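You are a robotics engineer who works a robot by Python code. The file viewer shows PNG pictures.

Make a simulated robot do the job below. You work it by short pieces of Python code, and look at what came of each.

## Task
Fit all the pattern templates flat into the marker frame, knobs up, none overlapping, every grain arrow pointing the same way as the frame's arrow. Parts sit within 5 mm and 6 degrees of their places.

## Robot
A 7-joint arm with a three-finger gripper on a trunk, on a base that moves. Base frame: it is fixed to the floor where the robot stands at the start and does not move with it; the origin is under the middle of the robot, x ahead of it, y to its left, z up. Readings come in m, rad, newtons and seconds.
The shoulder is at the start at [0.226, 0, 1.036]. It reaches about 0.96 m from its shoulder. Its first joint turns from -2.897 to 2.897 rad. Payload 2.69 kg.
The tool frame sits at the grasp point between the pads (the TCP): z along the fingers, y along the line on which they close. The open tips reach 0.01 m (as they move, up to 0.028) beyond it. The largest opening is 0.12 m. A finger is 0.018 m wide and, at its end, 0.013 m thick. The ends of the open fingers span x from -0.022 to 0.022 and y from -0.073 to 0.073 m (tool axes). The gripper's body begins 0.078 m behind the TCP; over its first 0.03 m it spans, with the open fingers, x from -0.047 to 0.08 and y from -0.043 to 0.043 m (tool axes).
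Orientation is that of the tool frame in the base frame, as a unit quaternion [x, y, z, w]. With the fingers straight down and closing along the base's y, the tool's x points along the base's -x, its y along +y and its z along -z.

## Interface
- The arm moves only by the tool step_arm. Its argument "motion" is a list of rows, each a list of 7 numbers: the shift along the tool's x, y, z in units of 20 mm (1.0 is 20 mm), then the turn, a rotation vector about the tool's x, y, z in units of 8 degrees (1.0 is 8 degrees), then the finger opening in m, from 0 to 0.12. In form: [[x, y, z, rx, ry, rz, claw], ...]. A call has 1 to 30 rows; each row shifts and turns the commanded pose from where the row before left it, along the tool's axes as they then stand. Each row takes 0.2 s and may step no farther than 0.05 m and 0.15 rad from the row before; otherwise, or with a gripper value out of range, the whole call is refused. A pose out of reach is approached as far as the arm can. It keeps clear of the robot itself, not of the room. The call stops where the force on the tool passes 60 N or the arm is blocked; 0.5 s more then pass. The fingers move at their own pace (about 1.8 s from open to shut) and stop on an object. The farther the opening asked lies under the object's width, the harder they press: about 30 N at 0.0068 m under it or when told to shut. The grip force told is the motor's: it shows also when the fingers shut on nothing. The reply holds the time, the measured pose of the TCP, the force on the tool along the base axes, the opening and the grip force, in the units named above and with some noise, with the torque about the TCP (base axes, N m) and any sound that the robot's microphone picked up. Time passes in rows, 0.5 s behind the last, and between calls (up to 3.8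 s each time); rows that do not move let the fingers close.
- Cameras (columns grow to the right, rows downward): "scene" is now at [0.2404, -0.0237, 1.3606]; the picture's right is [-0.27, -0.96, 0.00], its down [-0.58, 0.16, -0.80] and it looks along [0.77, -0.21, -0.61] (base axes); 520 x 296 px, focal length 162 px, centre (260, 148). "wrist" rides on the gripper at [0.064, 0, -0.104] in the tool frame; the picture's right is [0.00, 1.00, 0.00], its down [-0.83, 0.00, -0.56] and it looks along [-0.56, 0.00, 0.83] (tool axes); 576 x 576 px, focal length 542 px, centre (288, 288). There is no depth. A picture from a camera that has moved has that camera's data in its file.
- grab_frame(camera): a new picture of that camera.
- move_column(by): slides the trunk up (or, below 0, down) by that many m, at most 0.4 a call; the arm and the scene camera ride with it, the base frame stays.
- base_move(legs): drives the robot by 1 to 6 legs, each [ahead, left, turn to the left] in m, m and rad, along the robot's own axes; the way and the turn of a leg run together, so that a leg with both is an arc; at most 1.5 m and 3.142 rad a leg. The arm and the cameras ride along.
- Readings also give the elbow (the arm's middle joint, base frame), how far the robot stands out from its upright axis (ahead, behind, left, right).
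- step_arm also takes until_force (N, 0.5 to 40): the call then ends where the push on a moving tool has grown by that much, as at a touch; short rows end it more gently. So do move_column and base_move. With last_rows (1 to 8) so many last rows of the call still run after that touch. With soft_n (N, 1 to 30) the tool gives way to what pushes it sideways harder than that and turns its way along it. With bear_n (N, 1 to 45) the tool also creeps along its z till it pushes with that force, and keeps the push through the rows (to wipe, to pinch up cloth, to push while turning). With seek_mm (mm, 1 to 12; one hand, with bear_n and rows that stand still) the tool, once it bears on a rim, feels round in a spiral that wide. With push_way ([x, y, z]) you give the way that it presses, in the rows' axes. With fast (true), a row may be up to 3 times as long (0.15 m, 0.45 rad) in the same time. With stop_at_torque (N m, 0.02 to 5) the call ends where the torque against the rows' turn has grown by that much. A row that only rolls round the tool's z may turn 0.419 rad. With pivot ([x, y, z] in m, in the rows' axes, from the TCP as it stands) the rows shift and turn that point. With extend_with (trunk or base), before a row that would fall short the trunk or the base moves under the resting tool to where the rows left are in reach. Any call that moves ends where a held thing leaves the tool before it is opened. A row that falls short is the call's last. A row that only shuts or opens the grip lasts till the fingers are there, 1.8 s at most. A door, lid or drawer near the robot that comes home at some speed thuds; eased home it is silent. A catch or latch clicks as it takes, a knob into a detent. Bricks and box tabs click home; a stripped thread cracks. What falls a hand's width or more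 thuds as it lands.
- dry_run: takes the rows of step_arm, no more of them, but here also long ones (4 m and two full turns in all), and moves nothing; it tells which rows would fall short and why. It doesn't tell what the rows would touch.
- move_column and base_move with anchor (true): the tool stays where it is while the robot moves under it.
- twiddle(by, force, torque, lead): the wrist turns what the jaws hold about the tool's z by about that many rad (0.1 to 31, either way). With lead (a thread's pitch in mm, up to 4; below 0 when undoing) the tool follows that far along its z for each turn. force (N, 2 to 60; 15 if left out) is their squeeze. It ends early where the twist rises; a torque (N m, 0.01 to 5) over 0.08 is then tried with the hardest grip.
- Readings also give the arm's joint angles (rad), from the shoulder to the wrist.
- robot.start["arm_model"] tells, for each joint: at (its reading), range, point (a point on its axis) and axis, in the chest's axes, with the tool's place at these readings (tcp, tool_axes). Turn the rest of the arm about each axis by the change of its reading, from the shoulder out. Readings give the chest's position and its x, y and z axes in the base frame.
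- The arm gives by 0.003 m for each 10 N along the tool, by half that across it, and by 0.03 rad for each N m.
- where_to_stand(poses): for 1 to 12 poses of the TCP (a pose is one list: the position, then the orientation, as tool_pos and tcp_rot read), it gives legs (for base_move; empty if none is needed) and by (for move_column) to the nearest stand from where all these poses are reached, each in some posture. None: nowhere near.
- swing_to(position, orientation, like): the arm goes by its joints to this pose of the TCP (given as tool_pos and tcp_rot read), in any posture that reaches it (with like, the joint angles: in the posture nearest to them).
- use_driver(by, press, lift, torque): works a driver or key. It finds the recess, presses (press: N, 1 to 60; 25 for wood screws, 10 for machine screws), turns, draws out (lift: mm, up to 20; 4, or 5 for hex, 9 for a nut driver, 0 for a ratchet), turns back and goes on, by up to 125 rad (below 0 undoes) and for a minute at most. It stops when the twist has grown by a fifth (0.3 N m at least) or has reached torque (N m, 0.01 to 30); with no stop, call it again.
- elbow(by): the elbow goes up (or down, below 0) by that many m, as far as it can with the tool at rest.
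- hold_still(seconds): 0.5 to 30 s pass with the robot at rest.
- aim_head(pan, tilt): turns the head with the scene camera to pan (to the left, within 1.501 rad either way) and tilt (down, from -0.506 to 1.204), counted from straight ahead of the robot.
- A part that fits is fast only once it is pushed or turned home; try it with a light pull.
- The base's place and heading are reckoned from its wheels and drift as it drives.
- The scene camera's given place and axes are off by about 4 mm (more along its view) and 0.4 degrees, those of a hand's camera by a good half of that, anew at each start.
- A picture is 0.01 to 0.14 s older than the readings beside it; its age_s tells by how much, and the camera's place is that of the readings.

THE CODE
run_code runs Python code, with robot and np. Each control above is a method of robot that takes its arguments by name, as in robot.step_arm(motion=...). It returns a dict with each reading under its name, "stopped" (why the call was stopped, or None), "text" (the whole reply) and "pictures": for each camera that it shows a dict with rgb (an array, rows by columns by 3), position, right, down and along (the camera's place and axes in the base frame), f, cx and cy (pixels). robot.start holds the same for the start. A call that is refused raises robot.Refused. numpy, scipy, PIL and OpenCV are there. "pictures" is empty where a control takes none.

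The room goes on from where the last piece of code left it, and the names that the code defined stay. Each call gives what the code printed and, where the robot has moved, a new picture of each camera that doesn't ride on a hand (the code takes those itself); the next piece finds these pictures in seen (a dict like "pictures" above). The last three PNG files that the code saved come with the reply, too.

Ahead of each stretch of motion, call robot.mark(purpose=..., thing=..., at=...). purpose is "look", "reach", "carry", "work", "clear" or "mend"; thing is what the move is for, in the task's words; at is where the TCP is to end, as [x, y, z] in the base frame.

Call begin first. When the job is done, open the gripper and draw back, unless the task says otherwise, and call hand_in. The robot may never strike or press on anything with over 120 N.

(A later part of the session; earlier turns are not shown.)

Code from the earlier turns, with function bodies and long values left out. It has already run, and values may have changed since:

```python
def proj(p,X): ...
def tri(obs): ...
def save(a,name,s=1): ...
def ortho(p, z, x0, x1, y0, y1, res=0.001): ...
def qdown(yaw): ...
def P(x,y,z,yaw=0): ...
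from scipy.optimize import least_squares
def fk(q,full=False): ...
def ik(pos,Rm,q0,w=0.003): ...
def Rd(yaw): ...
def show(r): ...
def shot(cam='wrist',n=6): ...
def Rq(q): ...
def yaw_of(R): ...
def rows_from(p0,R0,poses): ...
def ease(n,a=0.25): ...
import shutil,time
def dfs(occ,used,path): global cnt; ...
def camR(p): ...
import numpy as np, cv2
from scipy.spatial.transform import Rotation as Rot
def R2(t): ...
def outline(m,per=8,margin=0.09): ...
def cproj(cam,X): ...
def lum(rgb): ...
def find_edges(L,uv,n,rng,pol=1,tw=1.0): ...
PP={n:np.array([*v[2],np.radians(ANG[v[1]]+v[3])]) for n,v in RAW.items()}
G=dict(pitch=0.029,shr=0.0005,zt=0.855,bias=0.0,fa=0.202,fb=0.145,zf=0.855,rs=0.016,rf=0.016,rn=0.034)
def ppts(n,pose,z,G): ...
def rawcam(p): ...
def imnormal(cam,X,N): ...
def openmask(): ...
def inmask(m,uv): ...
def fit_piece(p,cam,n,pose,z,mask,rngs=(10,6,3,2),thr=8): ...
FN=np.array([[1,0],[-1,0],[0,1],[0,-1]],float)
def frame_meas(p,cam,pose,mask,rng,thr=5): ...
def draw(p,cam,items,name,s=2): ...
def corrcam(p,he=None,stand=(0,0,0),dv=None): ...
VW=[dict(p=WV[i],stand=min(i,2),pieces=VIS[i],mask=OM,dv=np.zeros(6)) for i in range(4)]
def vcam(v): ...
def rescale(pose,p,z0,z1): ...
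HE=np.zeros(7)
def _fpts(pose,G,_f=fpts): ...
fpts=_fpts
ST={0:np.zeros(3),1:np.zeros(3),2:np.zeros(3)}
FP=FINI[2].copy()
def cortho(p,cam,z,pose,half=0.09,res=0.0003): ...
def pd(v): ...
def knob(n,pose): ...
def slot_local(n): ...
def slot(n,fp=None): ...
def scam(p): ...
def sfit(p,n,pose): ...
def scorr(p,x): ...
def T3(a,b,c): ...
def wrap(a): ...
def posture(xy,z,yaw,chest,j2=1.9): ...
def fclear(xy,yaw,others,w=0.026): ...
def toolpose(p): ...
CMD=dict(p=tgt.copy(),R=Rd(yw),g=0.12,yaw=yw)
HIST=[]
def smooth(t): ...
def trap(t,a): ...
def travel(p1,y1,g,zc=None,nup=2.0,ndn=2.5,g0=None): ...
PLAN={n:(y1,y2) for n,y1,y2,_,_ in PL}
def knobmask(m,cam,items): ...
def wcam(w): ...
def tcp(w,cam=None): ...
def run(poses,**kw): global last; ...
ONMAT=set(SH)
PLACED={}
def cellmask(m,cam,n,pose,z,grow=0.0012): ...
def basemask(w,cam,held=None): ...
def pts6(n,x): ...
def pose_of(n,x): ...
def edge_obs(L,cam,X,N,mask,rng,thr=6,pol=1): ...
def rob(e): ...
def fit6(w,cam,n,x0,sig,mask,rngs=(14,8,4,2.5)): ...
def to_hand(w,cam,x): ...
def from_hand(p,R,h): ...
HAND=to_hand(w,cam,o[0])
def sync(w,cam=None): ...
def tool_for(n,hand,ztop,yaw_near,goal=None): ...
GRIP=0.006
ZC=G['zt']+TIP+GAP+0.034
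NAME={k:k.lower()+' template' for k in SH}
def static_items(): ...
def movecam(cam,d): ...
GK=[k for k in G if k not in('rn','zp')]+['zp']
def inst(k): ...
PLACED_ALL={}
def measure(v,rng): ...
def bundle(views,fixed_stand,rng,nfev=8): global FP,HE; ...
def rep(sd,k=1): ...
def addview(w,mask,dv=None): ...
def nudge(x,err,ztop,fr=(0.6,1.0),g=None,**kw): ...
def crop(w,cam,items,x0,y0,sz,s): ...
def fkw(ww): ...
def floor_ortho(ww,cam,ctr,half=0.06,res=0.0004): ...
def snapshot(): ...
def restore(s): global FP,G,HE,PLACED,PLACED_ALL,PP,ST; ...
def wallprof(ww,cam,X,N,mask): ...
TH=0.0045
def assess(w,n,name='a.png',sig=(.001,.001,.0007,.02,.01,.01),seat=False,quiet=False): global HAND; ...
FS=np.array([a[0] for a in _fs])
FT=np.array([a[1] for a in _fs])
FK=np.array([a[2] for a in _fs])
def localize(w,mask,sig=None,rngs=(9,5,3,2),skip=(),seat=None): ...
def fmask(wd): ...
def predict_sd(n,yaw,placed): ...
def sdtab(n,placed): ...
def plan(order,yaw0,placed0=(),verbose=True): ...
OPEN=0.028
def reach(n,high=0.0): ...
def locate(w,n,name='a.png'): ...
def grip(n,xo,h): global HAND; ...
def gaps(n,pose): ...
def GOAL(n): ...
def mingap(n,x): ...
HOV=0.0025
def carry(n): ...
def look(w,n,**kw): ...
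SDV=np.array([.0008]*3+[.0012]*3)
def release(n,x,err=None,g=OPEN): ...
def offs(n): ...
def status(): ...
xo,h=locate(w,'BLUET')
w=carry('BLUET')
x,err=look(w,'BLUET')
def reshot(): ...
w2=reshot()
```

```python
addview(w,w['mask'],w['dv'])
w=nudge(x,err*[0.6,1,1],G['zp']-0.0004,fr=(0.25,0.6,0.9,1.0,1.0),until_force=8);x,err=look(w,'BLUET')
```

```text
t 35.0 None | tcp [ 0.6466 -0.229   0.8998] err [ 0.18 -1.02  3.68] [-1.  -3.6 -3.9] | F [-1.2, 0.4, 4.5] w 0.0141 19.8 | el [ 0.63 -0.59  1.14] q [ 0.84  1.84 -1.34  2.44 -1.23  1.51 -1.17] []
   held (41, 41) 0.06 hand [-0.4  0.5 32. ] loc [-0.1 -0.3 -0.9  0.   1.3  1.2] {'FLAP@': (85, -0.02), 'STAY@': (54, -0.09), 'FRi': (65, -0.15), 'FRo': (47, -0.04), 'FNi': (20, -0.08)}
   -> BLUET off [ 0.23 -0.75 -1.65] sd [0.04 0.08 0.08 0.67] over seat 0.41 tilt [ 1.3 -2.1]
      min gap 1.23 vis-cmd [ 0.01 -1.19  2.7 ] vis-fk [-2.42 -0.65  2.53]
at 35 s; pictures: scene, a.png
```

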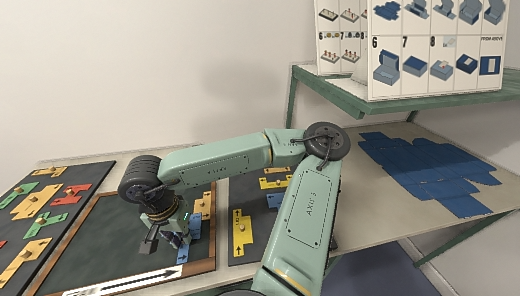

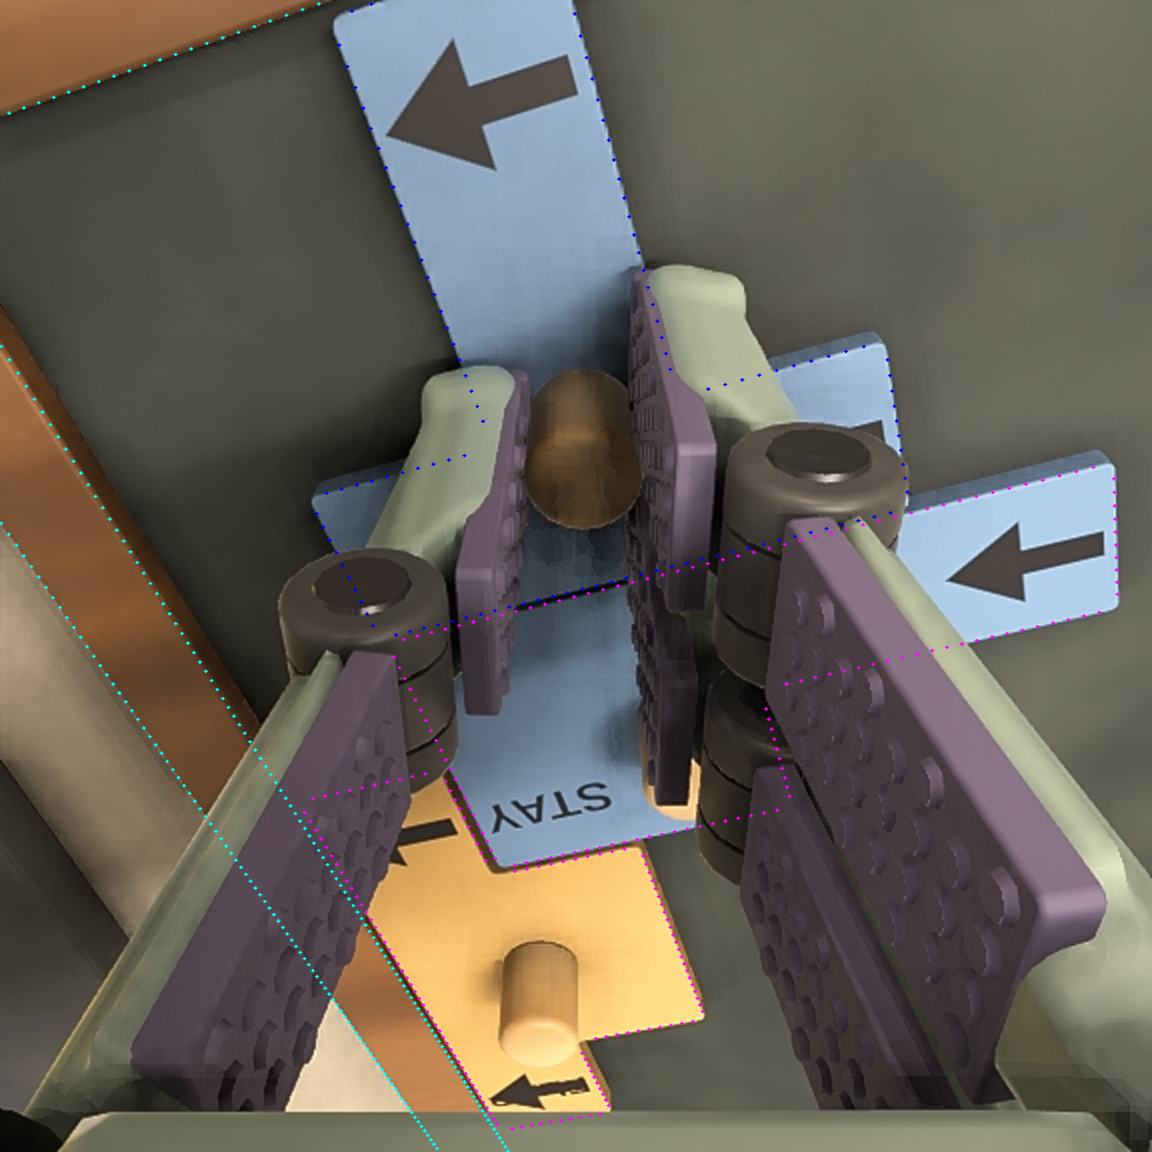

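```python
w=nudge(x,err,x[2]+0.001,fr=(1.0,1.0));x,err=look(w,'BLUET',name=None)
```

```text
t 35.5 None | tcp [ 0.6458 -0.2269  0.8979] err [-0.44  0.3   0.8 ] [-1.9 -2.  -4.6] | F [-0.6, -1.1, 0.6] w 0.0141 19.3 | el [ 0.63 -0.59  1.14] q [ 0.83  1.84 -1.34  2.44 -1.23  1.51 -1.16] []
   held (41, 41) 0.06 hand [-0.4  0.5 32. ] loc [ 0.  -0.9  0.8  0.2 -0.6 -0.8] {'FLAP@': (85, -0.04), 'STAY@': (57, -0.06), 'FRi': (64, -0.08), 'FRo': (44, -0.07), 'FNi': (20, -0.06)}
   -> BLUET off [-0.38  0.54 -3.46] sd [0.04 0.08 0.08 0.68] over seat 0.39 tilt [ 0.8 -2.5]
      min gap 0.68 vis-cmd [-0.37 -0.63  1.68] vis-fk [-2.16 -0.7   2.75]
at 36 s; pictures: scene
```

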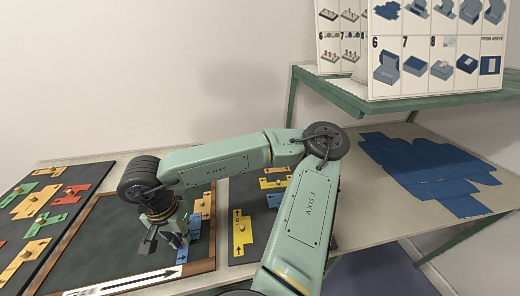

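```python
x[2]=G['zp']
w=release('BLUET',x,err*0.75);rep(w['sd'])
w=reach('BIGBLUE');xo,h=locate(w,'BIGBLUE')
```

```text
t 36.4 None | tcp [ 0.647  -0.2292  0.8973] err [ 0.47 -1.59  0.29] [-2.2 -5.   1.8] | F [0.5, -0.1, 0.3] w 0.028 0.1 | el [ 0.63 -0.59  1.14] q [ 0.84  1.84 -1.34  2.44 -1.23  1.51 -1.18] []
   released: change [ 0.26 -0.49  6.15] (35, 35) dv [-0.5  0.2  0.3  0.3  0.7  0. ] 0.09
   placed: FLAP(0.1 -0.5 -3) STAY(-0.1 -0.0 2) BLUET(0.2 -0.5 6)
{'pitch': (27.92, 0.04), 'shr': (0.74, 0.03), 'zt': (870.54, 0.96), 'bias': (148.25, 41.23), 'fa': (196.16, 0.27), 'fb': (140.36, 0.19), 'zf': (867.62, 0.96), 'rs': (15.39, 0.04), 'rf': (15.63, 0.08), 'zp': (866.72, 0.93)}
HE [-0.66  0.32 -2.23  0.71  0.9   3.42  0.97] [0.57 0.72 0.93 0.76 0.9  1.06 1.44] FP [ 0.7378 -0.1075 -1.6287]
  dv [-0.47  0.22  0.29  0.26  0.71  0.04] 0.09
t 39.9 None | tcp [ 0.6868 -0.5679  0.9038] err [-0.19 -1.55  1.21] [-1.6 -0.8 -1.9] | F [-0.4, 0.4, -0.4] w 0.028 0.1 | el [ 0.36 -0.72  1.08] q [ 1.7   1.68 -1.34  2.2  -1.35  1.7  -2.62] []
   locate BIGBLUE (129, 129) 0.07 vs map [-0.78 -1.44  0.14 -2.15] in hand [-0.09  0.66 33.07]
at 40 s; pictures: scene, r.png, a.png
```

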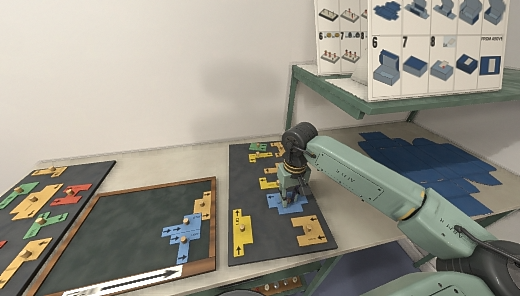

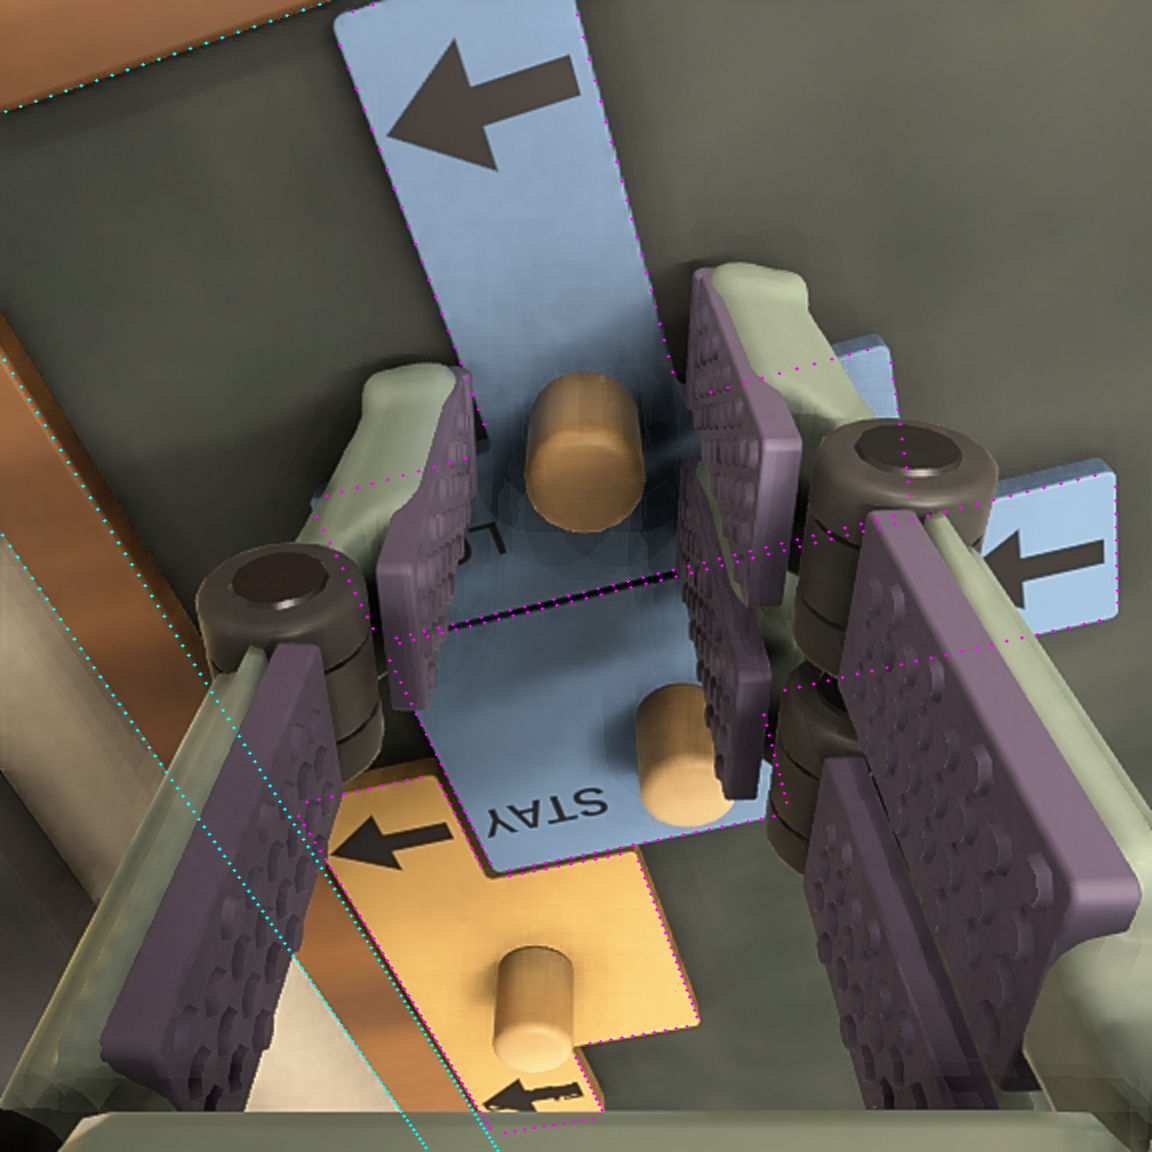

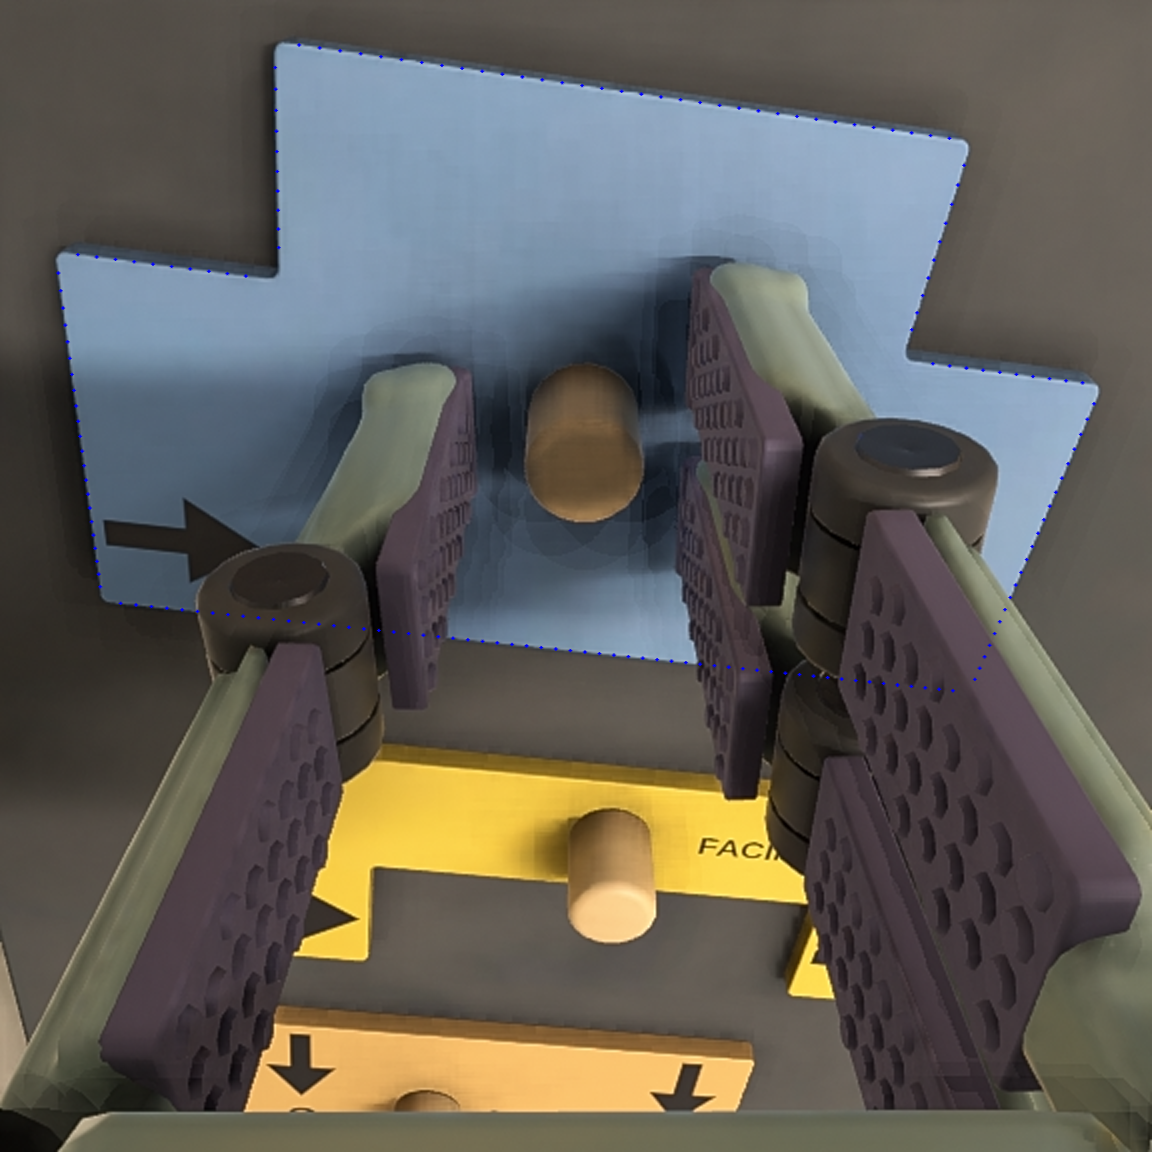

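```python
def jac(q):
    p,R=fk(q);J=np.zeros((6,7))
    for i in range(7):
        qq=q.copy();qq[i]+=1e-6;p2,R2_=fk(qq);J[:,i]=np.r_[p2-p,Rot.from_matrix(R2_@R.T).as_rotvec()]/1e-6
    return J
prev=None
for ww in HIST:
    q=np.array(ww['r']['joint angles']);p,R=fkw(ww);e=np.r_[p-ww['cmd']['p'],Rot.from_matrix(R@ww['cmd']['R'].T).as_rotvec()]
    s=''
    if prev is not None and np.abs(q-prev[0]).max()<0.1:
        dc=np.r_[ww['cmd']['p']-prev[1]['p'],Rot.from_matrix(ww['cmd']['R']@prev[1]['R'].T).as_rotvec()];J=jac(q)
        s='dq '+str(np.round((q-prev[0])*1e3).astype(int))+' minnorm '+str(np.round(np.linalg.pinv(J)@dc*1e3,1))
    print(ww['r']['time_s'],np.round(e*1e3,1),s);prev=(q,ww['cmd'])
```

```text
9.2 [-1.2  0.  -0.   0.2  4.3  0.1] 
11.7 [ 1.2  0.5 -1.4 -2.3 -3.2 -0.1] dq [  3 -35 -58  29 -64 -42   9] minnorm [  5.5 -34.2 -55.9  25.9 -55.9 -35.9   6.8]
14.4 [ 1.4 -0.  -1.2  2.   4.3 -1. ] 
15.0 [ 1.3  1.  -1.   0.1  4.  -0.5] dq [-7 -2 -8 -2 -7 -3  2] minnorm [-3.6 -3.4 -7.9 -1.6 -7.2 -3.9 -0.4]
16.2 [ 1.9  1.7 -0.9  3.3  3.6 -0.7] dq [  0  -9 -13   2 -14  -9  -2] minnorm [  0.9  -7.4 -13.5   3.6 -13.6  -7.5  -1.5]
16.7 [ 2.4  0.6 -1.3  2.3  3.9 -5.3] dq [4 0 0 4 0 0 2] minnorm [ 2.6 -0.1  1.4  4.9  0.7 -0.1  0.2]
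17.5 [ 2.2  0.3 -1.3  0.4  4.5 -5.2] dq [0 0 0 0 0 2 0] minnorm [0. 0. 0. 0. 0. 0. 0.]
20.4 [ 1.2  0.5 -1.3 -1.8  5.2  1. ] 
21.3 [ 1.5  0.3 -1.3 -3.4  4.   0.8] dq [ 0  0  0  0 -2  0  0] minnorm [0. 0. 0. 0. 0. 0. 0.]
24.5 [ 1.6  1.6 -1.7 -0.2  1.   0.2] 
25.5 [ 1.8  1.7 -1.4 -0.7  1.  -0.7] dq [  0  -7 -18   4 -17  -9   0] minnorm [  0.5  -8.3 -18.2   4.8 -18.   -9.   -0.5]
26.2 [ 2.1  1.7 -1.8 -1.2 -0.2 -1.1] dq [ 0 -2 -2  1 -4  0  0] minnorm [ 0.5 -0.9 -1.4  0.7 -1.5 -0.6 -1.1]
28.9 [ 0.3  0.5 -1.6  0.3  1.2 -3.2] 
30.8 [ 1.1  0.1 -1.5 -0.1 -0.  -1.3] dq [  2 -21 -73  27 -71 -33   4] minnorm [  3.5 -23.2 -66.8  24.5 -66.5 -25.2   5.5]
33.8 [ 1.7  0.4 -0.9 -1.8 -3.6 -3.6] 
35.0 [ 2.4 -0.5  0.2 -1.5 -4.3 -5.1] dq [ -2 -10 -28   7 -28 -12   2] minnorm [ -5.   -9.1 -30.5   8.4 -29.1 -14.4   4.6]
35.5 [ 1.8  0.1 -1.1 -2.4 -2.7 -6.7] dq [-5  1  0  0  2  0  5] minnorm [-2.4  1.3  2.6 -1.3  2.9  1.   0.1]
36.4 [ 1.7 -0.5 -2.  -2.  -3.2  1.3] dq [  3  -3  -2   2  -4   0 -12] minnorm [ 1.3 -0.9 -0.2 -0.2 -0.7  0.6 -4. ]
39.9 [ 2.  -0.6 -1.7 -2.5  0.7 -0.1]
at 40 s; pictures: none, as the robot has not moved
```

```python
def bundle(views,fixed_stand,rng,nfev=6,remeasure=None):
    global FP,HE
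    for v in (views if remeasure is None else views[-remeasure:]): measure(v,rng)
    for v in views:
        if 'M' not in v: measure(v,rng)
    ks=sorted({m[0] for v in views for m in v['M']}-{'F'});ss=sorted({v['stand'] for v in views}-{fixed_stand})
    ng=len(GK);ik_={k:ng+10+3*i for i,k in enumerate(ks)};o=ng+10+3*len(ks);is_={s:o+3*i for i,s in enumerate(ss)};o+=3*len(ss)
    x=np.r_[[G[k] for k in GK],HE,FP,np.ravel([inst(k)[1] for k in ks]),np.ravel([ST[s] for s in ss]),np.ravel([v['dv'] for v in views])];x00=x.copy()
    def part(x,j,v,only=None):
        g=dict(zip(GK,x));st=x[is_[v['stand']]:is_[v['stand']]+3] if v['stand'] in is_ else ST[fixed_stand]
        cam=corrcam(v['p'],x[ng:ng+7],st,x[o+6*j:o+6*j+6]);out=[]
        for k,ok,q,nn,pol in v['M']:
            if only is not None and k!=only: out.append(None);continue
            X=fpts(x[ng+7:ng+10],g)[0] if k=='F' else ppts(k,x[ik_[k]:ik_[k]+3],g['zp' if '@' in k else 'zt'],g)[0]
            out.append(((cproj(cam,X[ok])-q)*nn).sum(1)+g['bias']*pol)
        return out
    for it in range(nfev):
        A=np.zeros((len(x),len(x)));b=np.zeros(len(x));E=[]
        for j,v in enumerate(views):
            com=list(range(ng+10))+([is_[v['stand']]+i for i in range(3)] if v['stand'] in is_ else [])+list(range(o+6*j,o+6*j+6))
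            own=[(m[0],ik_[m[0]]+i) for m in v['M'] if m[0]!='F' for i in range(3)];idx=com+[i for _,i in own]
            e0=part(x,j,v);e=np.concatenate(e0);E.append(e)
            if it==0:
                J=np.zeros((len(e),len(idx)))
                for c,(k,i) in enumerate([(None,i) for i in com]+own):
                    xx=x.copy();xx[i]+=1e-6;e1=part(xx,j,v,k);J[:,c]=(np.concatenate([a if a is not None else b0 for a,b0 in zip(e1,e0)])-e)/1e-6
                v['J']=J;v['W']=np.concatenate([np.full(len(a),min(0.3,(16 if m[0]=='F' else 10)/max(1,len(a)))) for a,m in zip(e0,v['M'])])
            J=v['J'];sc=0.3*max(1,rng/3);W=v['W']/sc**2/(1+(e/sc)**2/2)
            A[np.ix_(idx,idx)]+=J.T@(J*W[:,None]);b[idx]+=J.T@(W*e)
        def prior(i,mu,sg): A[i,i]+=1/sg**2;b[i]+=(x[i]-mu)/sg**2
        for i,sg in enumerate([.002,.002,.003,.004,.004,.004,.002]): prior(ng+i,0,sg)
        prior(GK.index('bias'),0,.2);prior(GK.index('zt'),0.8693,.00005)
        for s_ in ss:
            for i in range(3): prior(is_[s_]+i,0,.01)
        for j in range(len(views)):
            for i in range(6): prior(o+6*j+i,0,SDV[i])
        for k in ks:
            for i in range(3): prior(ik_[k]+i,x00[ik_[k]+i],[.003,.003,.03][i])
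        x=x-np.linalg.solve(A,b)
    G.update({k:float(a) for k,a in zip(GK,x)});HE=x[ng:ng+7].copy();FP=x[ng+7:ng+10].copy()
    for k in ks:
        if '@' in k:
            PLACED_ALL[k]=x[ik_[k]:ik_[k]+3].copy()
            if CUR.get(k.split('@')[0],k.split('@')[0]+'@')==k and k.split('@')[0] in PLACED: PLACED[k.split('@')[0]]=PLACED_ALL[k]
        else: PP[k]=x[ik_[k]:ik_[k]+3].copy()
    for s_ in ss: ST[s_]=x[is_[s_]:is_[s_]+3].copy()
    for j,v in enumerate(views): v['dv']=x[o+6*j:o+6*j+6].copy();v['med']=np.median(abs(E[j])) if len(E[j]) else 0;v['E']=E[j];v.pop('J')
    return np.sqrt(np.diag(np.linalg.inv(A)))
CUR={}
def inst(k): return (k.split('@')[0],PLACED_ALL[k],'zp') if '@' in k else (k,PP[k],'zt')
def addview(w,mask,dv=None):
    VW.append(dict(p=w,stand=w['stand'],pieces=[k for k in ONMAT]+[CUR.get(k,k+'@') for k in PLACED],mask=mask,dv=np.zeros(6) if dv is None else dv.copy()))
PP['BIGBLUE']=pose_of('BIGBLUE',xo);addview(w,w['mask'])
t0=time.time();sd=bundle(VW,2,4);sd=bundle(VW,2,2);rep(sd,len(VW));status();print(time.time()-t0)
xo,h=locate(w,'BIGBLUE',None)
w=grip('BIGBLUE',xo,h)
p1,y1=tool_for('BIGBLUE',HAND,G['zf']+TH+HOV,PLAN['BIGBLUE'][1],GOAL('BIGBLUE'));print(len(travel(p1,y1,GRIP,zc=ZC,nup=2.5,ndn=3)))
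```

```text
{'pitch': (27.95, 0.04), 'shr': (0.74, 0.02), 'zt': (869.3, 0.05), 'bias': (145.83, 40.48), 'fa': (196.31, 0.29), 'fb': (140.46, 0.19), 'zf': (866.41, 0.28), 'rs': (15.39, 0.04), 'rf': (15.56, 0.11), 'zp': (865.47, 0.24)}
HE [-0.68  0.08 -1.05  0.98  0.77  3.55  0.5 ] [0.55 0.48 0.51 0.69 0.86 1.01 1.33] FP [ 0.7381 -0.1077 -1.6289]
  dv [ 0.01 -0.01  0.02  0.07 -0.63  0.05] 0.11
  dv [-0.   -0.01  0.63  0.44  0.01  0.03] 0.1
  dv [ 0.15 -0.29  0.23 -0.74 -0.15  0.67] 0.11
  dv [ 0.32 -0.43 -0.35  0.32 -0.83 -1.44] 0.05
  dv [ 0.35  0.52 -0.58  0.05  0.05  0.16] 0.04
  dv [-0.04 -0.32  0.26 -0.51 -0.21 -0.21] 0.09
  dv [-0.79  0.01 -0.44  0.05  0.2   0.4 ] 0.1
  dv [-0.05 -0.6  -0.38  0.07  0.66  0.24] 0.06
  dv [ 0.41  0.94  0.04 -0.01  0.13 -0.21] 0.09
  dv [-0.67  0.52  0.51 -0.57 -0.76 -0.  ] 0.09
  dv [ 0.02 -0.4   0.64  0.31 -0.68 -0.68] 0.05
  dv [ 0.19 -0.85 -0.64  0.25  0.52 -0.54] 0.11
  dv [-0.6   0.12  0.27  0.35  0.78  0.16] 0.09
  dv [ 0.43  0.89 -0.15 -0.23  0.59  1.14] 0.08
   placed: FLAP(0.1 -0.5 -3) STAY(-0.1 0.0 2) BLUET(0.2 -0.5 6)
3.253798484802246
   locate BIGBLUE (129, 129) 0.06 vs map [-0.35 -0.94  0.17 -1.2 ] in hand [-0.11  0.66 33.15]
t 40.6 None | tcp [ 0.6871 -0.568   0.9024] err [ 0.15 -1.68 -0.11] [-1.6 -0.9 -1.7] | F [-0.3, 0.5, 0.6] w 0.0134 21.6 | el [ 0.36 -0.72  1.08] q [ 1.7   1.68 -1.34  2.2  -1.35  1.7  -2.62] ['mean force: [-0.05, 0.11, 0.06]']
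   gripped (132, 132) 0.07 hand [-0.26  0.62 32.91] turned -0.1 tilt [ 0.4 -0.8]
28
at 41 s; pictures: scene
```

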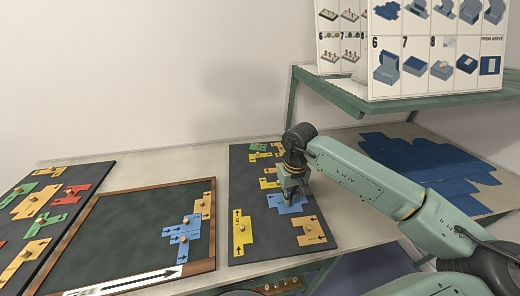

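```python
HOFF=np.array([-0.0002,0.0006])
w=carry('BIGBLUE');x,err=look(w,'BIGBLUE')
```

```text
t 46.8 None | tcp [ 0.6382 -0.1435  0.9081] err [-0.33 -0.22  1.75] [-0.9 -1.8 -2.4] | F [0.0, -0.6, 0.5] w 0.0134 20.9 | el [ 0.69 -0.5   1.14] q [ 0.53  1.85 -1.36  2.31 -1.23  1.54  1.74] []
   held (83, 115) 0.4 hand [ 0.4  1.1 32.8] loc [ 0.1  0.1 -1.  -0.1 -1.5  2.2] {'STAY@': (13, -0.07), 'BLUET@': (31, -0.02), 'FNi': (20, 0.24)}
   -> BIGBLUE off [ 0.79 -0.73  6.37] sd [0.07 0.07 0.15 0.8 ] over seat 8.66 tilt [10.5 -6.5]
      min gap 0.05 vis-cmd [-0.04 -0.27  0.62] vis-fk [-1.32 -1.73  1.4 ]
at 47 s; pictures: scene, a.png
```

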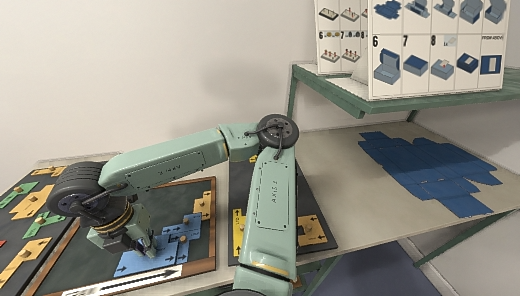

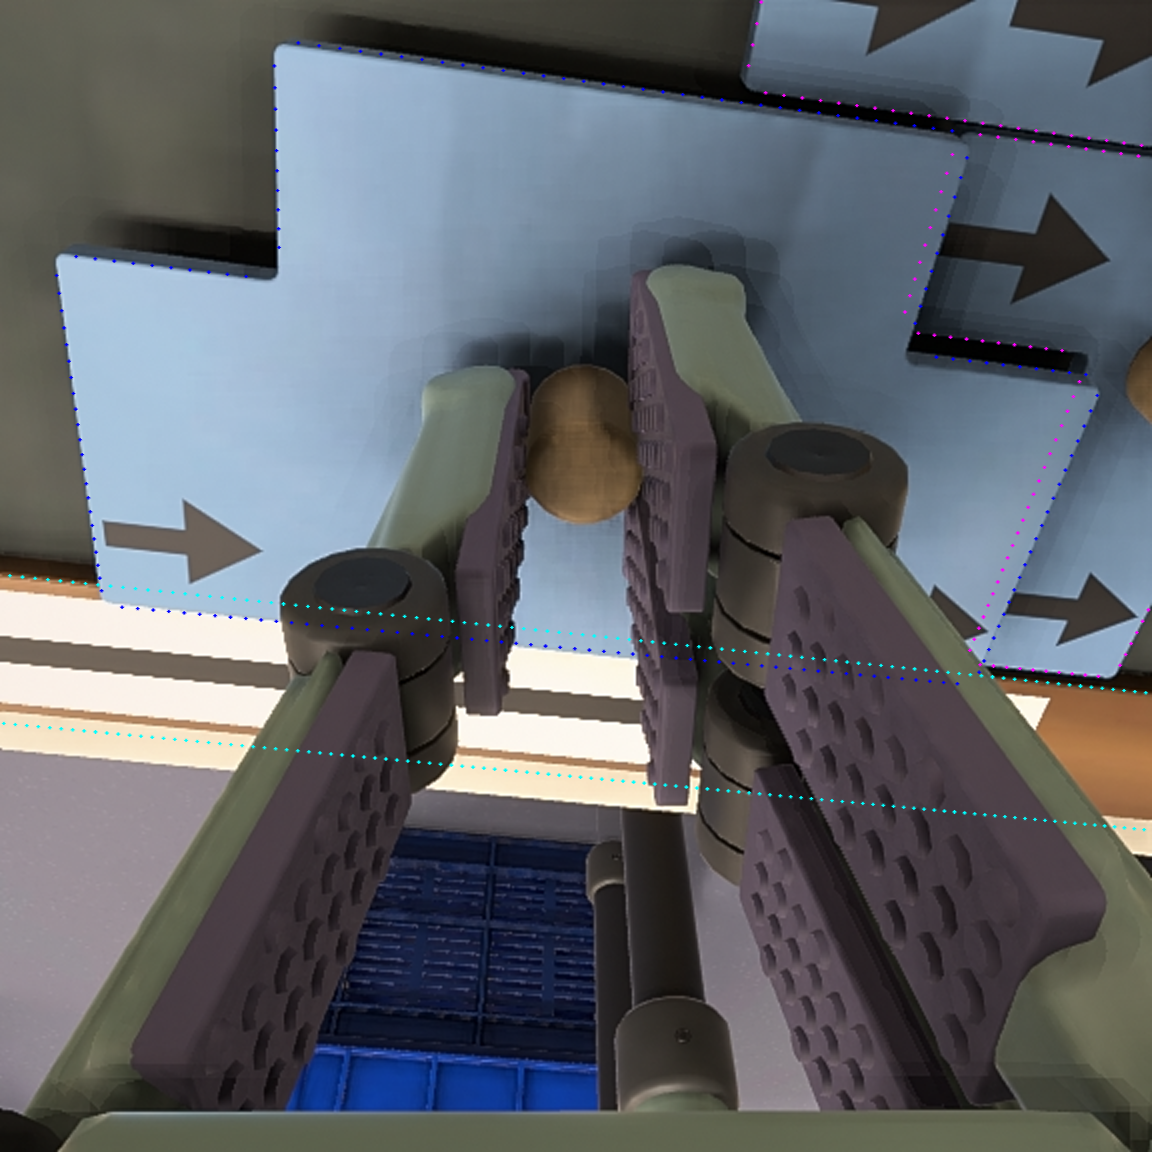

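```python
def fpts(pose,G):
    n=FN[FS];half=np.array([G['fa'],G['fb']]);rim=np.array([G['rs'],G['rs'],G['rf'],G['rn']])[FS]
    X=n*half+(1-abs(n))*half*FT[:,None]+n*(rim*FK)[:,None]
    N=np.where(FK[:,None]==0,-n,n);R=R2(pose[2]);X=X@R.T+pose[:2]
    return np.c_[X,np.full(len(X),G['zf'])],np.c_[N@R.T,np.zeros(len(X))]
G['rn']=0.0297;GK=GK+['rn']
wg=HIST[-2];cam=wcam(wg);p_,R_=tcp(wg);k=p_+R_@np.r_[HOFF,0.033];m=knobmask(basemask(wg,cam,'BIGBLUE'),cam,[(k[:2],G['zt'])])
o=fit6(wg,cam,'BIGBLUE',np.r_[k[:2],G['zt'],xo[3],0,0],[.001,.001,.001,.05,.005,.005],m);HAND=to_hand(wg,cam,o[0]);print(o[2:],HAND[0])
def fit6(w,cam,n,x0,sig,mask,rngs=(14,8,4,2.5)):
    L=lum(w['rgb']);x=np.array(x0,float)
    for rng in rngs:
        X,N=pts6(n,x);ok,q,nn=edge_obs(L,cam,X,N,mask,rng);k=max(1,rng/3)
        sg=np.array(sig)*([1,1,.05,1,.05,.05] if rng>5 else 1)
        s=least_squares(lambda x:np.r_[rob((((cproj(cam,pts6(n,x)[0][ok])-q[ok])*nn[ok]).sum(1)+G['bias'])/k),(x-x0)/sg],x,x_scale=[1e-3]*3+[1e-2]*3);x=s.x
    e=((cproj(cam,pts6(n,x)[0][ok])-q[ok])*nn[ok]).sum(1)+G['bias']
    return x,np.sqrt(np.diag(np.linalg.inv(s.jac.T@s.jac))),int((abs(e)<0.7).sum()),int(ok.sum()),float(np.median(abs(e)))
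def assess(w,n,name='a.png',sig=(.0002,.0002,.0002,.006,.004,.004),seat=False,quiet=False,rngs=(2.0,1.5)):
    global HAND
    cam=wcam(w);x0=from_hand(*tcp(w),HAND);m=knobmask(basemask(w,cam,n),cam,[(x0[:2],x0[2])])
    o=fit6(w,cam,n,x0,sig,m,rngs=rngs);HAND=to_hand(w,cam,o[0])
    m2=cellmask(m,cam,n,pose_of(n,o[0]),o[0][2],grow=0.001);cam2,d,info=localize(w,m2,seat=HAND if seat else None)
    x=from_hand(*tcp(w,cam2),HAND);g=GOAL(n);err=np.r_[x[:2]-knob(n,g),wrap(x[3]-g[2])]
    J=np.array([(from_hand(*tcp(w,movecam(cam,d+1e-6*e)),HAND)-x)[:4]/1e-6 for e in np.eye(6)]).T;sd=np.sqrt(np.diag(J@w['cov']@J.T))
    w['mask']=m2;w['dv']=d;w['m1']=m;w['held']=o;w['sdx']=sd;w['info']=info
    if not quiet: print('   held',o[2:4],round(o[4],2),'hand',np.round(HAND[0]*1e3,1),'slip',np.round((o[0]-x0)*1e3,1),'loc',np.round(d*1e3,1),info)
    print('   ->',n,'off',np.round(err*1e3,2),'sd',np.round(sd*1e3,2),'over seat %.2f'%((x[2]-G['zp'])*1e3),'tilt',np.round(x[4:]*1e3,1))
    if name: draw(w,cam2,[(pts6(n,x)[0],(0,0,255)),(fpts(FP,G)[0],(0,255,255))]+[(it[1][0],(255,0,255)) for it in static_items()],name)
    return x,err
x,err=look(w,'BIGBLUE',name=None)
addview(w,w['mask'],w['dv']);sd=bundle(VW,2,3);sd=bundle(VW,2,2);rep(sd);status()
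x,err=look(w,'BIGBLUE')
```

```text
(132, 132, 0.07224898446261738) [-0.0003  0.0006  0.0329]
   held (114, 115) 0.13 hand [-0.3  0.6 32.9] slip [-0.1  0.  -0.  -1.4 -0.9 -2.2] loc [ 0.2 -0.1 -0.9  1.5 -1.   2.7] {'STAY@': (25, -0.05), 'BLUET@': (31, -0.03), 'FNi': (20, 0.37), 'FNo': (39, 0.13)}
   -> BIGBLUE off [-0.01 -0.28 -1.11] sd [0.05 0.06 0.13 0.67] over seat 8.71 tilt [-2.3 -5.2]
      min gap 1.04 vis-cmd [-0.03 -0.32  0.8 ] vis-fk [-1.31 -1.78  1.58]
{'pitch': (27.96, 0.04), 'shr': (0.74, 0.02), 'zt': (869.3, 0.05), 'bias': (145.68, 38.98), 'fa': (196.27, 0.27), 'fb': (140.43, 0.17), 'zf': (866.54, 0.24), 'rs': (15.37, 0.04), 'rf': (15.56, 0.1), 'zp': (865.5, 0.23), 'rn': (29.34, 0.11)}
HE [-0.67  0.03 -1.04  1.12  0.71  3.42  0.3 ] [0.37 0.36 0.42 0.68 0.82 0.98 1.32] FP [ 0.738  -0.1077 -1.629 ]
  dv [ 0.19 -0.   -0.96  0.89 -0.58  1.69] 0.12
   placed: FLAP(0.2 -0.5 -4) STAY(0.0 0.1 2) BLUET(0.3 -0.4 4)
   held (114, 115) 0.13 hand [-0.3  0.6 33. ] slip [ 0.   0.  -0.   0.  -0.  -0.9] loc [ 0.1  0.1 -0.9  0.6 -1.1  2. ] {'STAY@': (25, 0.0), 'BLUET@': (31, 0.02), 'FNi': (19, 0.04), 'FNo': (40, 0.03)}
   -> BIGBLUE off [ 0.08 -0.25 -2.26] sd [0.05 0.06 0.13 0.65] over seat 8.58 tilt [-3.2 -6.2]
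      min gap 1.04 vis-cmd [-0.05 -0.21  0.72] vis-fk [-1.32 -1.67  1.5 ]
at 47 s; pictures: a.png
```

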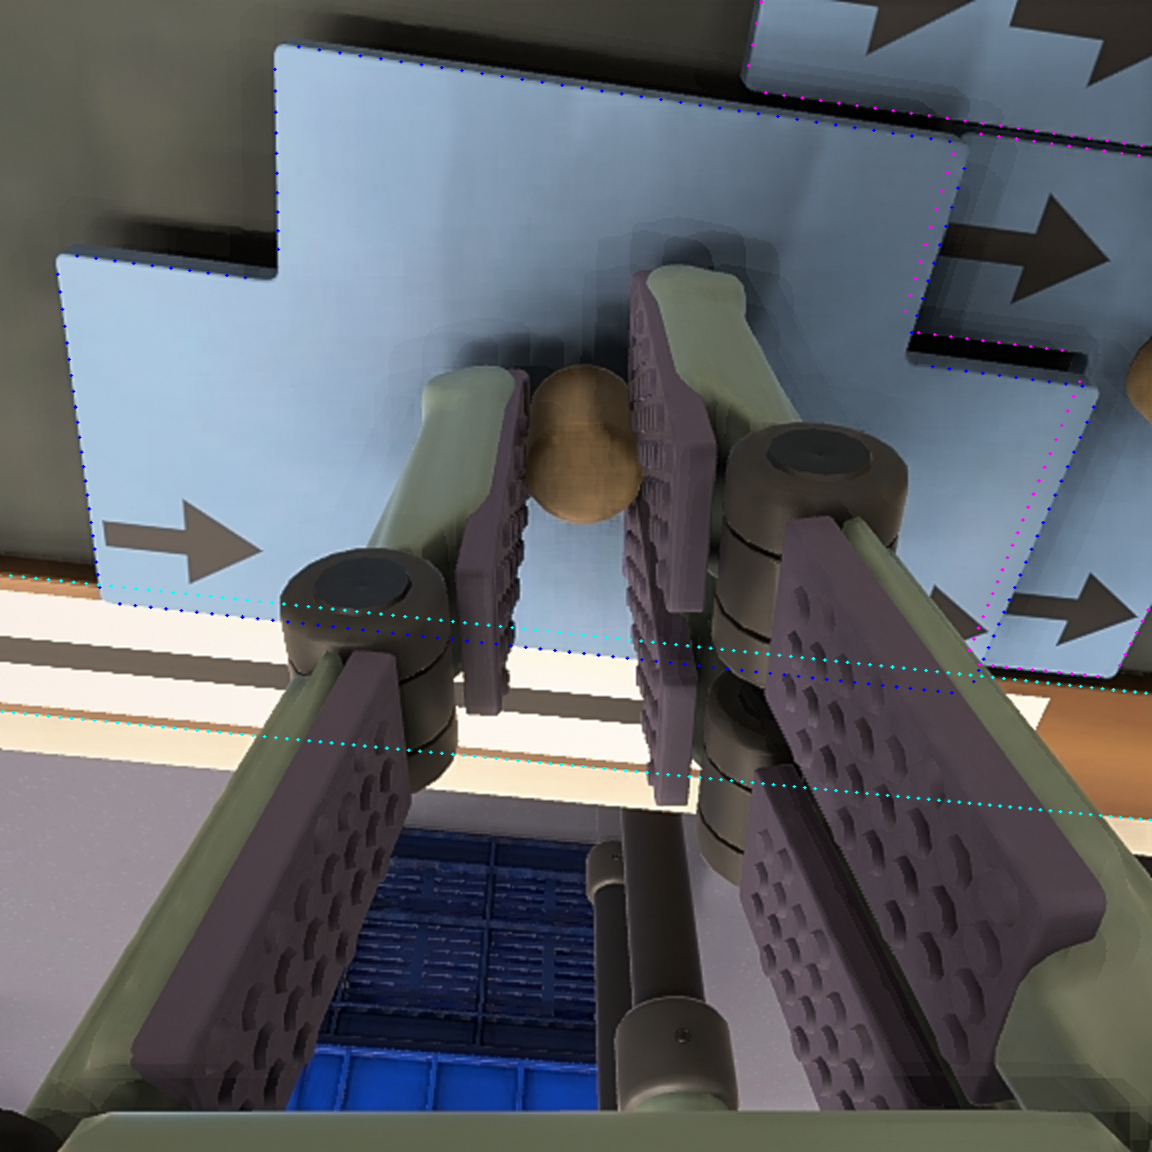

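```python
def setdown(n,x,err,gain=0.7,over=0.0003):
    e=err*[gain,gain,gain if abs(err[2])>0.003 else 0]+[0.0003,0,0]
    w=nudge(x,e,G['zp']+over,fr=(0.25,0.65,1.0,1.0),until_force=8);return (w,)+look(w,n)
w,x,err=setdown('BIGBLUE',x,err)
```

```text
t 47.7 None | tcp [ 0.6372 -0.1431  0.8997] err [-0.93 -0.    1.64] [-0.3 -0.7 -1.1] | F [-0.2, 0.0, -0.5] w 0.0134 21.6 | el [ 0.69 -0.5   1.14] q [ 0.53  1.84 -1.38  2.32 -1.24  1.52  1.74] []
   held (132, 132) 0.1 hand [-0.3  0.6 32.9] slip [-0.  -0.   0.  -0.  -0.4  3.5] loc [ 1.1 -0.7 -0.7 -0.3 -0.9 -0.4] {'STAY@': (13, -0.01), 'BLUET@': (18, -0.03), 'FNi': (39, 0.08), 'FNo': (36, -0.01)}
   -> BIGBLUE off [-0.05 -0.64 -3.43] sd [0.06 0.06 0.13 0.8 ] over seat 0.44 tilt [-3.9 -1.4]
      min gap 0.89 vis-cmd [ 0.23 -0.76  0.83] vis-fk [-0.31 -1.62  1.71]
at 48 s; pictures: scene, a.png
```

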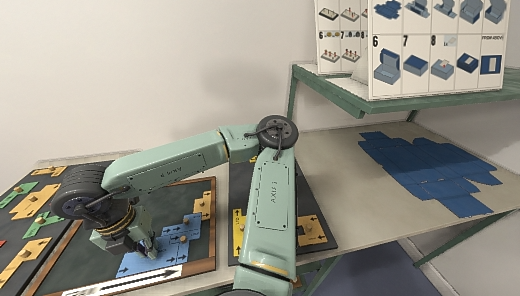

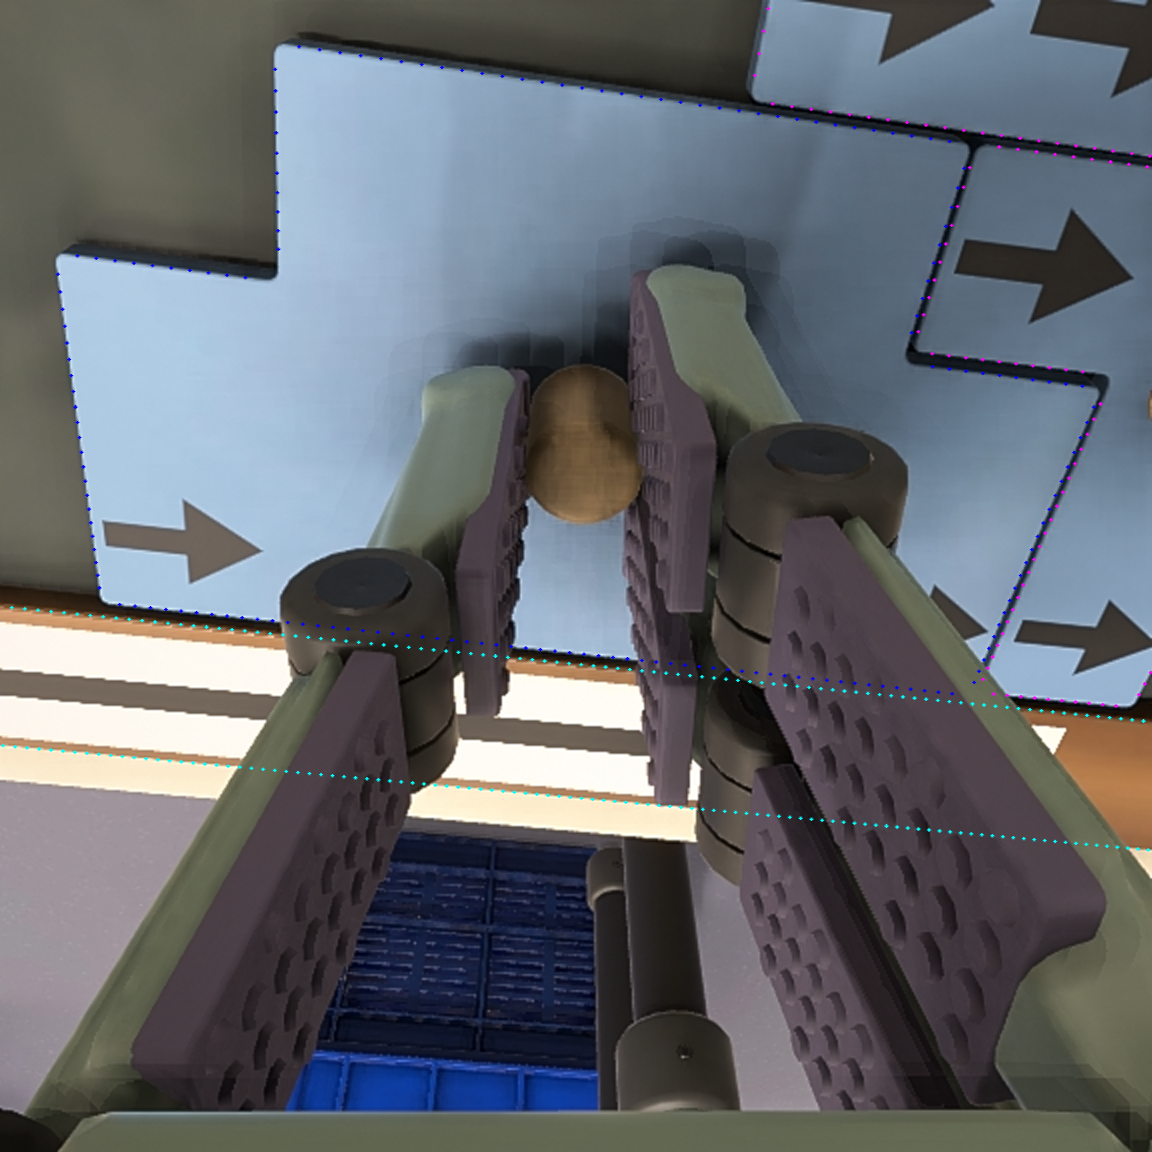

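```python
def futgap(n,x):
    g,real=gaps(n,pose_of(n,x));return g[~real].min() if (~real).any() else 0.002
def release(n,x,err=None,g=OPEN):
    p=CMD['p'].copy();y=CMD['yaw'];ps=[];dz=x[2]-G['zp'];x=x.copy()
    if dz>0.0009 or err is not None:
        d=np.r_[np.zeros(2) if err is None else -err[:2],-max(dz-0.0003,0)];p=p+d;y-=0 if err is None else err[2];ps=[(p,y,GRIP)];x[:2]+=d[:2];x[3]-=0 if err is None else err[2]
    key=CUR.get(n,n+'@');PLACED[n]=PLACED_ALL[key]=pose_of(n,x)
    robot.mark(purpose='clear',thing=NAME[n],at=[float(p[0]),float(p[1]),float(ZC)])
    w=run(ps+[(p,y,g)])
    cam=wcam(w);cam,d,info=localize(w,basemask(w,cam));m=basemask(w,cam)
    for _ in range(2):
        o=fit6(w,cam,n,np.r_[knob(n,PLACED[n]),G['zp'],PLACED[n][2],0,0],[.001,.001,.0002,.02,.0005,.0005],m,rngs=(3,2,2))
        PLACED[n]=PLACED_ALL[key]=pose_of(n,o[0])
        if _==0: cam,d,info=localize(w,m,skip=(n+'@',),rngs=(5,3,2))
    w['mask']=m;w['dv']=d;addview(w,m,d)
    sd=bundle(VW,2,2,nfev=6,remeasure=4);xx=np.r_[knob(n,PLACED[n]),PLACED[n][2]];v=VW[-1]
    i=0;res={}
    for mm in v['M']:
        c=len(mm[2]);e=v['E'][i:i+c];i+=c
        if c: res[mm[0]]='%d/%d'%((abs(e)<0.6).sum(),c)
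    print('   released: change',np.round((xx-x[[0,1,3]])*1e3,2),'dv',np.round(v['dv']*1e3,1),res)
    status();w['sd']=sd
    draw(w,vcam(v),[(fpts(FP,G)[0],(0,255,255))]+[(it[1][0],(255,0,255)) for it in static_items()],'r.png')
    return w
print(futgap('BIGBLUE',x))
w=release('BIGBLUE',x)
w=reach('WING');xo,h=locate(w,'WING')
```

```text
0.0008596277375163938
t 48.5 None | tcp [ 0.6372 -0.1431  0.8997] err [-0.93 -0.06  1.63] [ 0.  -0.7 -1.3] | F [0.3, -0.4, -1.0] w 0.0277 0.1 | el [ 0.69 -0.5   1.14] q [ 0.53  1.84 -1.38  2.32 -1.24  1.52  1.74] ['mean force: [0.1, 0.05, -0.18]']
   released: change [-0.22  0.3   0.63] dv [ 0.7 -0.4 -0.7 -0.4 -0.3 -0.1] {'STAY@': '24/24', 'BLUET@': '46/46', 'BIGBLUE@': '129/129', 'F': '69/78'}
   placed: FLAP(0.2 -0.4 -4) STAY(0.1 0.1 2) BLUET(0.3 -0.4 3) BIGBLUE(0.3 -0.5 -4)
t 52.7 None | tcp [ 0.9609 -0.527   0.9032] err [0.38 1.16 1.94] [-1.6 -0.5  0.3] | F [-0.2, -0.4, -0.9] w 0.0277 0.0 | el [ 0.62 -0.62  1.09] q [ 0.93  1.7  -1.48  1.29 -1.47  1.7   0.28] []
   locate WING (63, 63) 0.11 vs map [ 0.63 -0.66  1.16  0.69] in hand [-0.12  2.39 32.79]
at 53 s; pictures: scene, r.png, a.png
```

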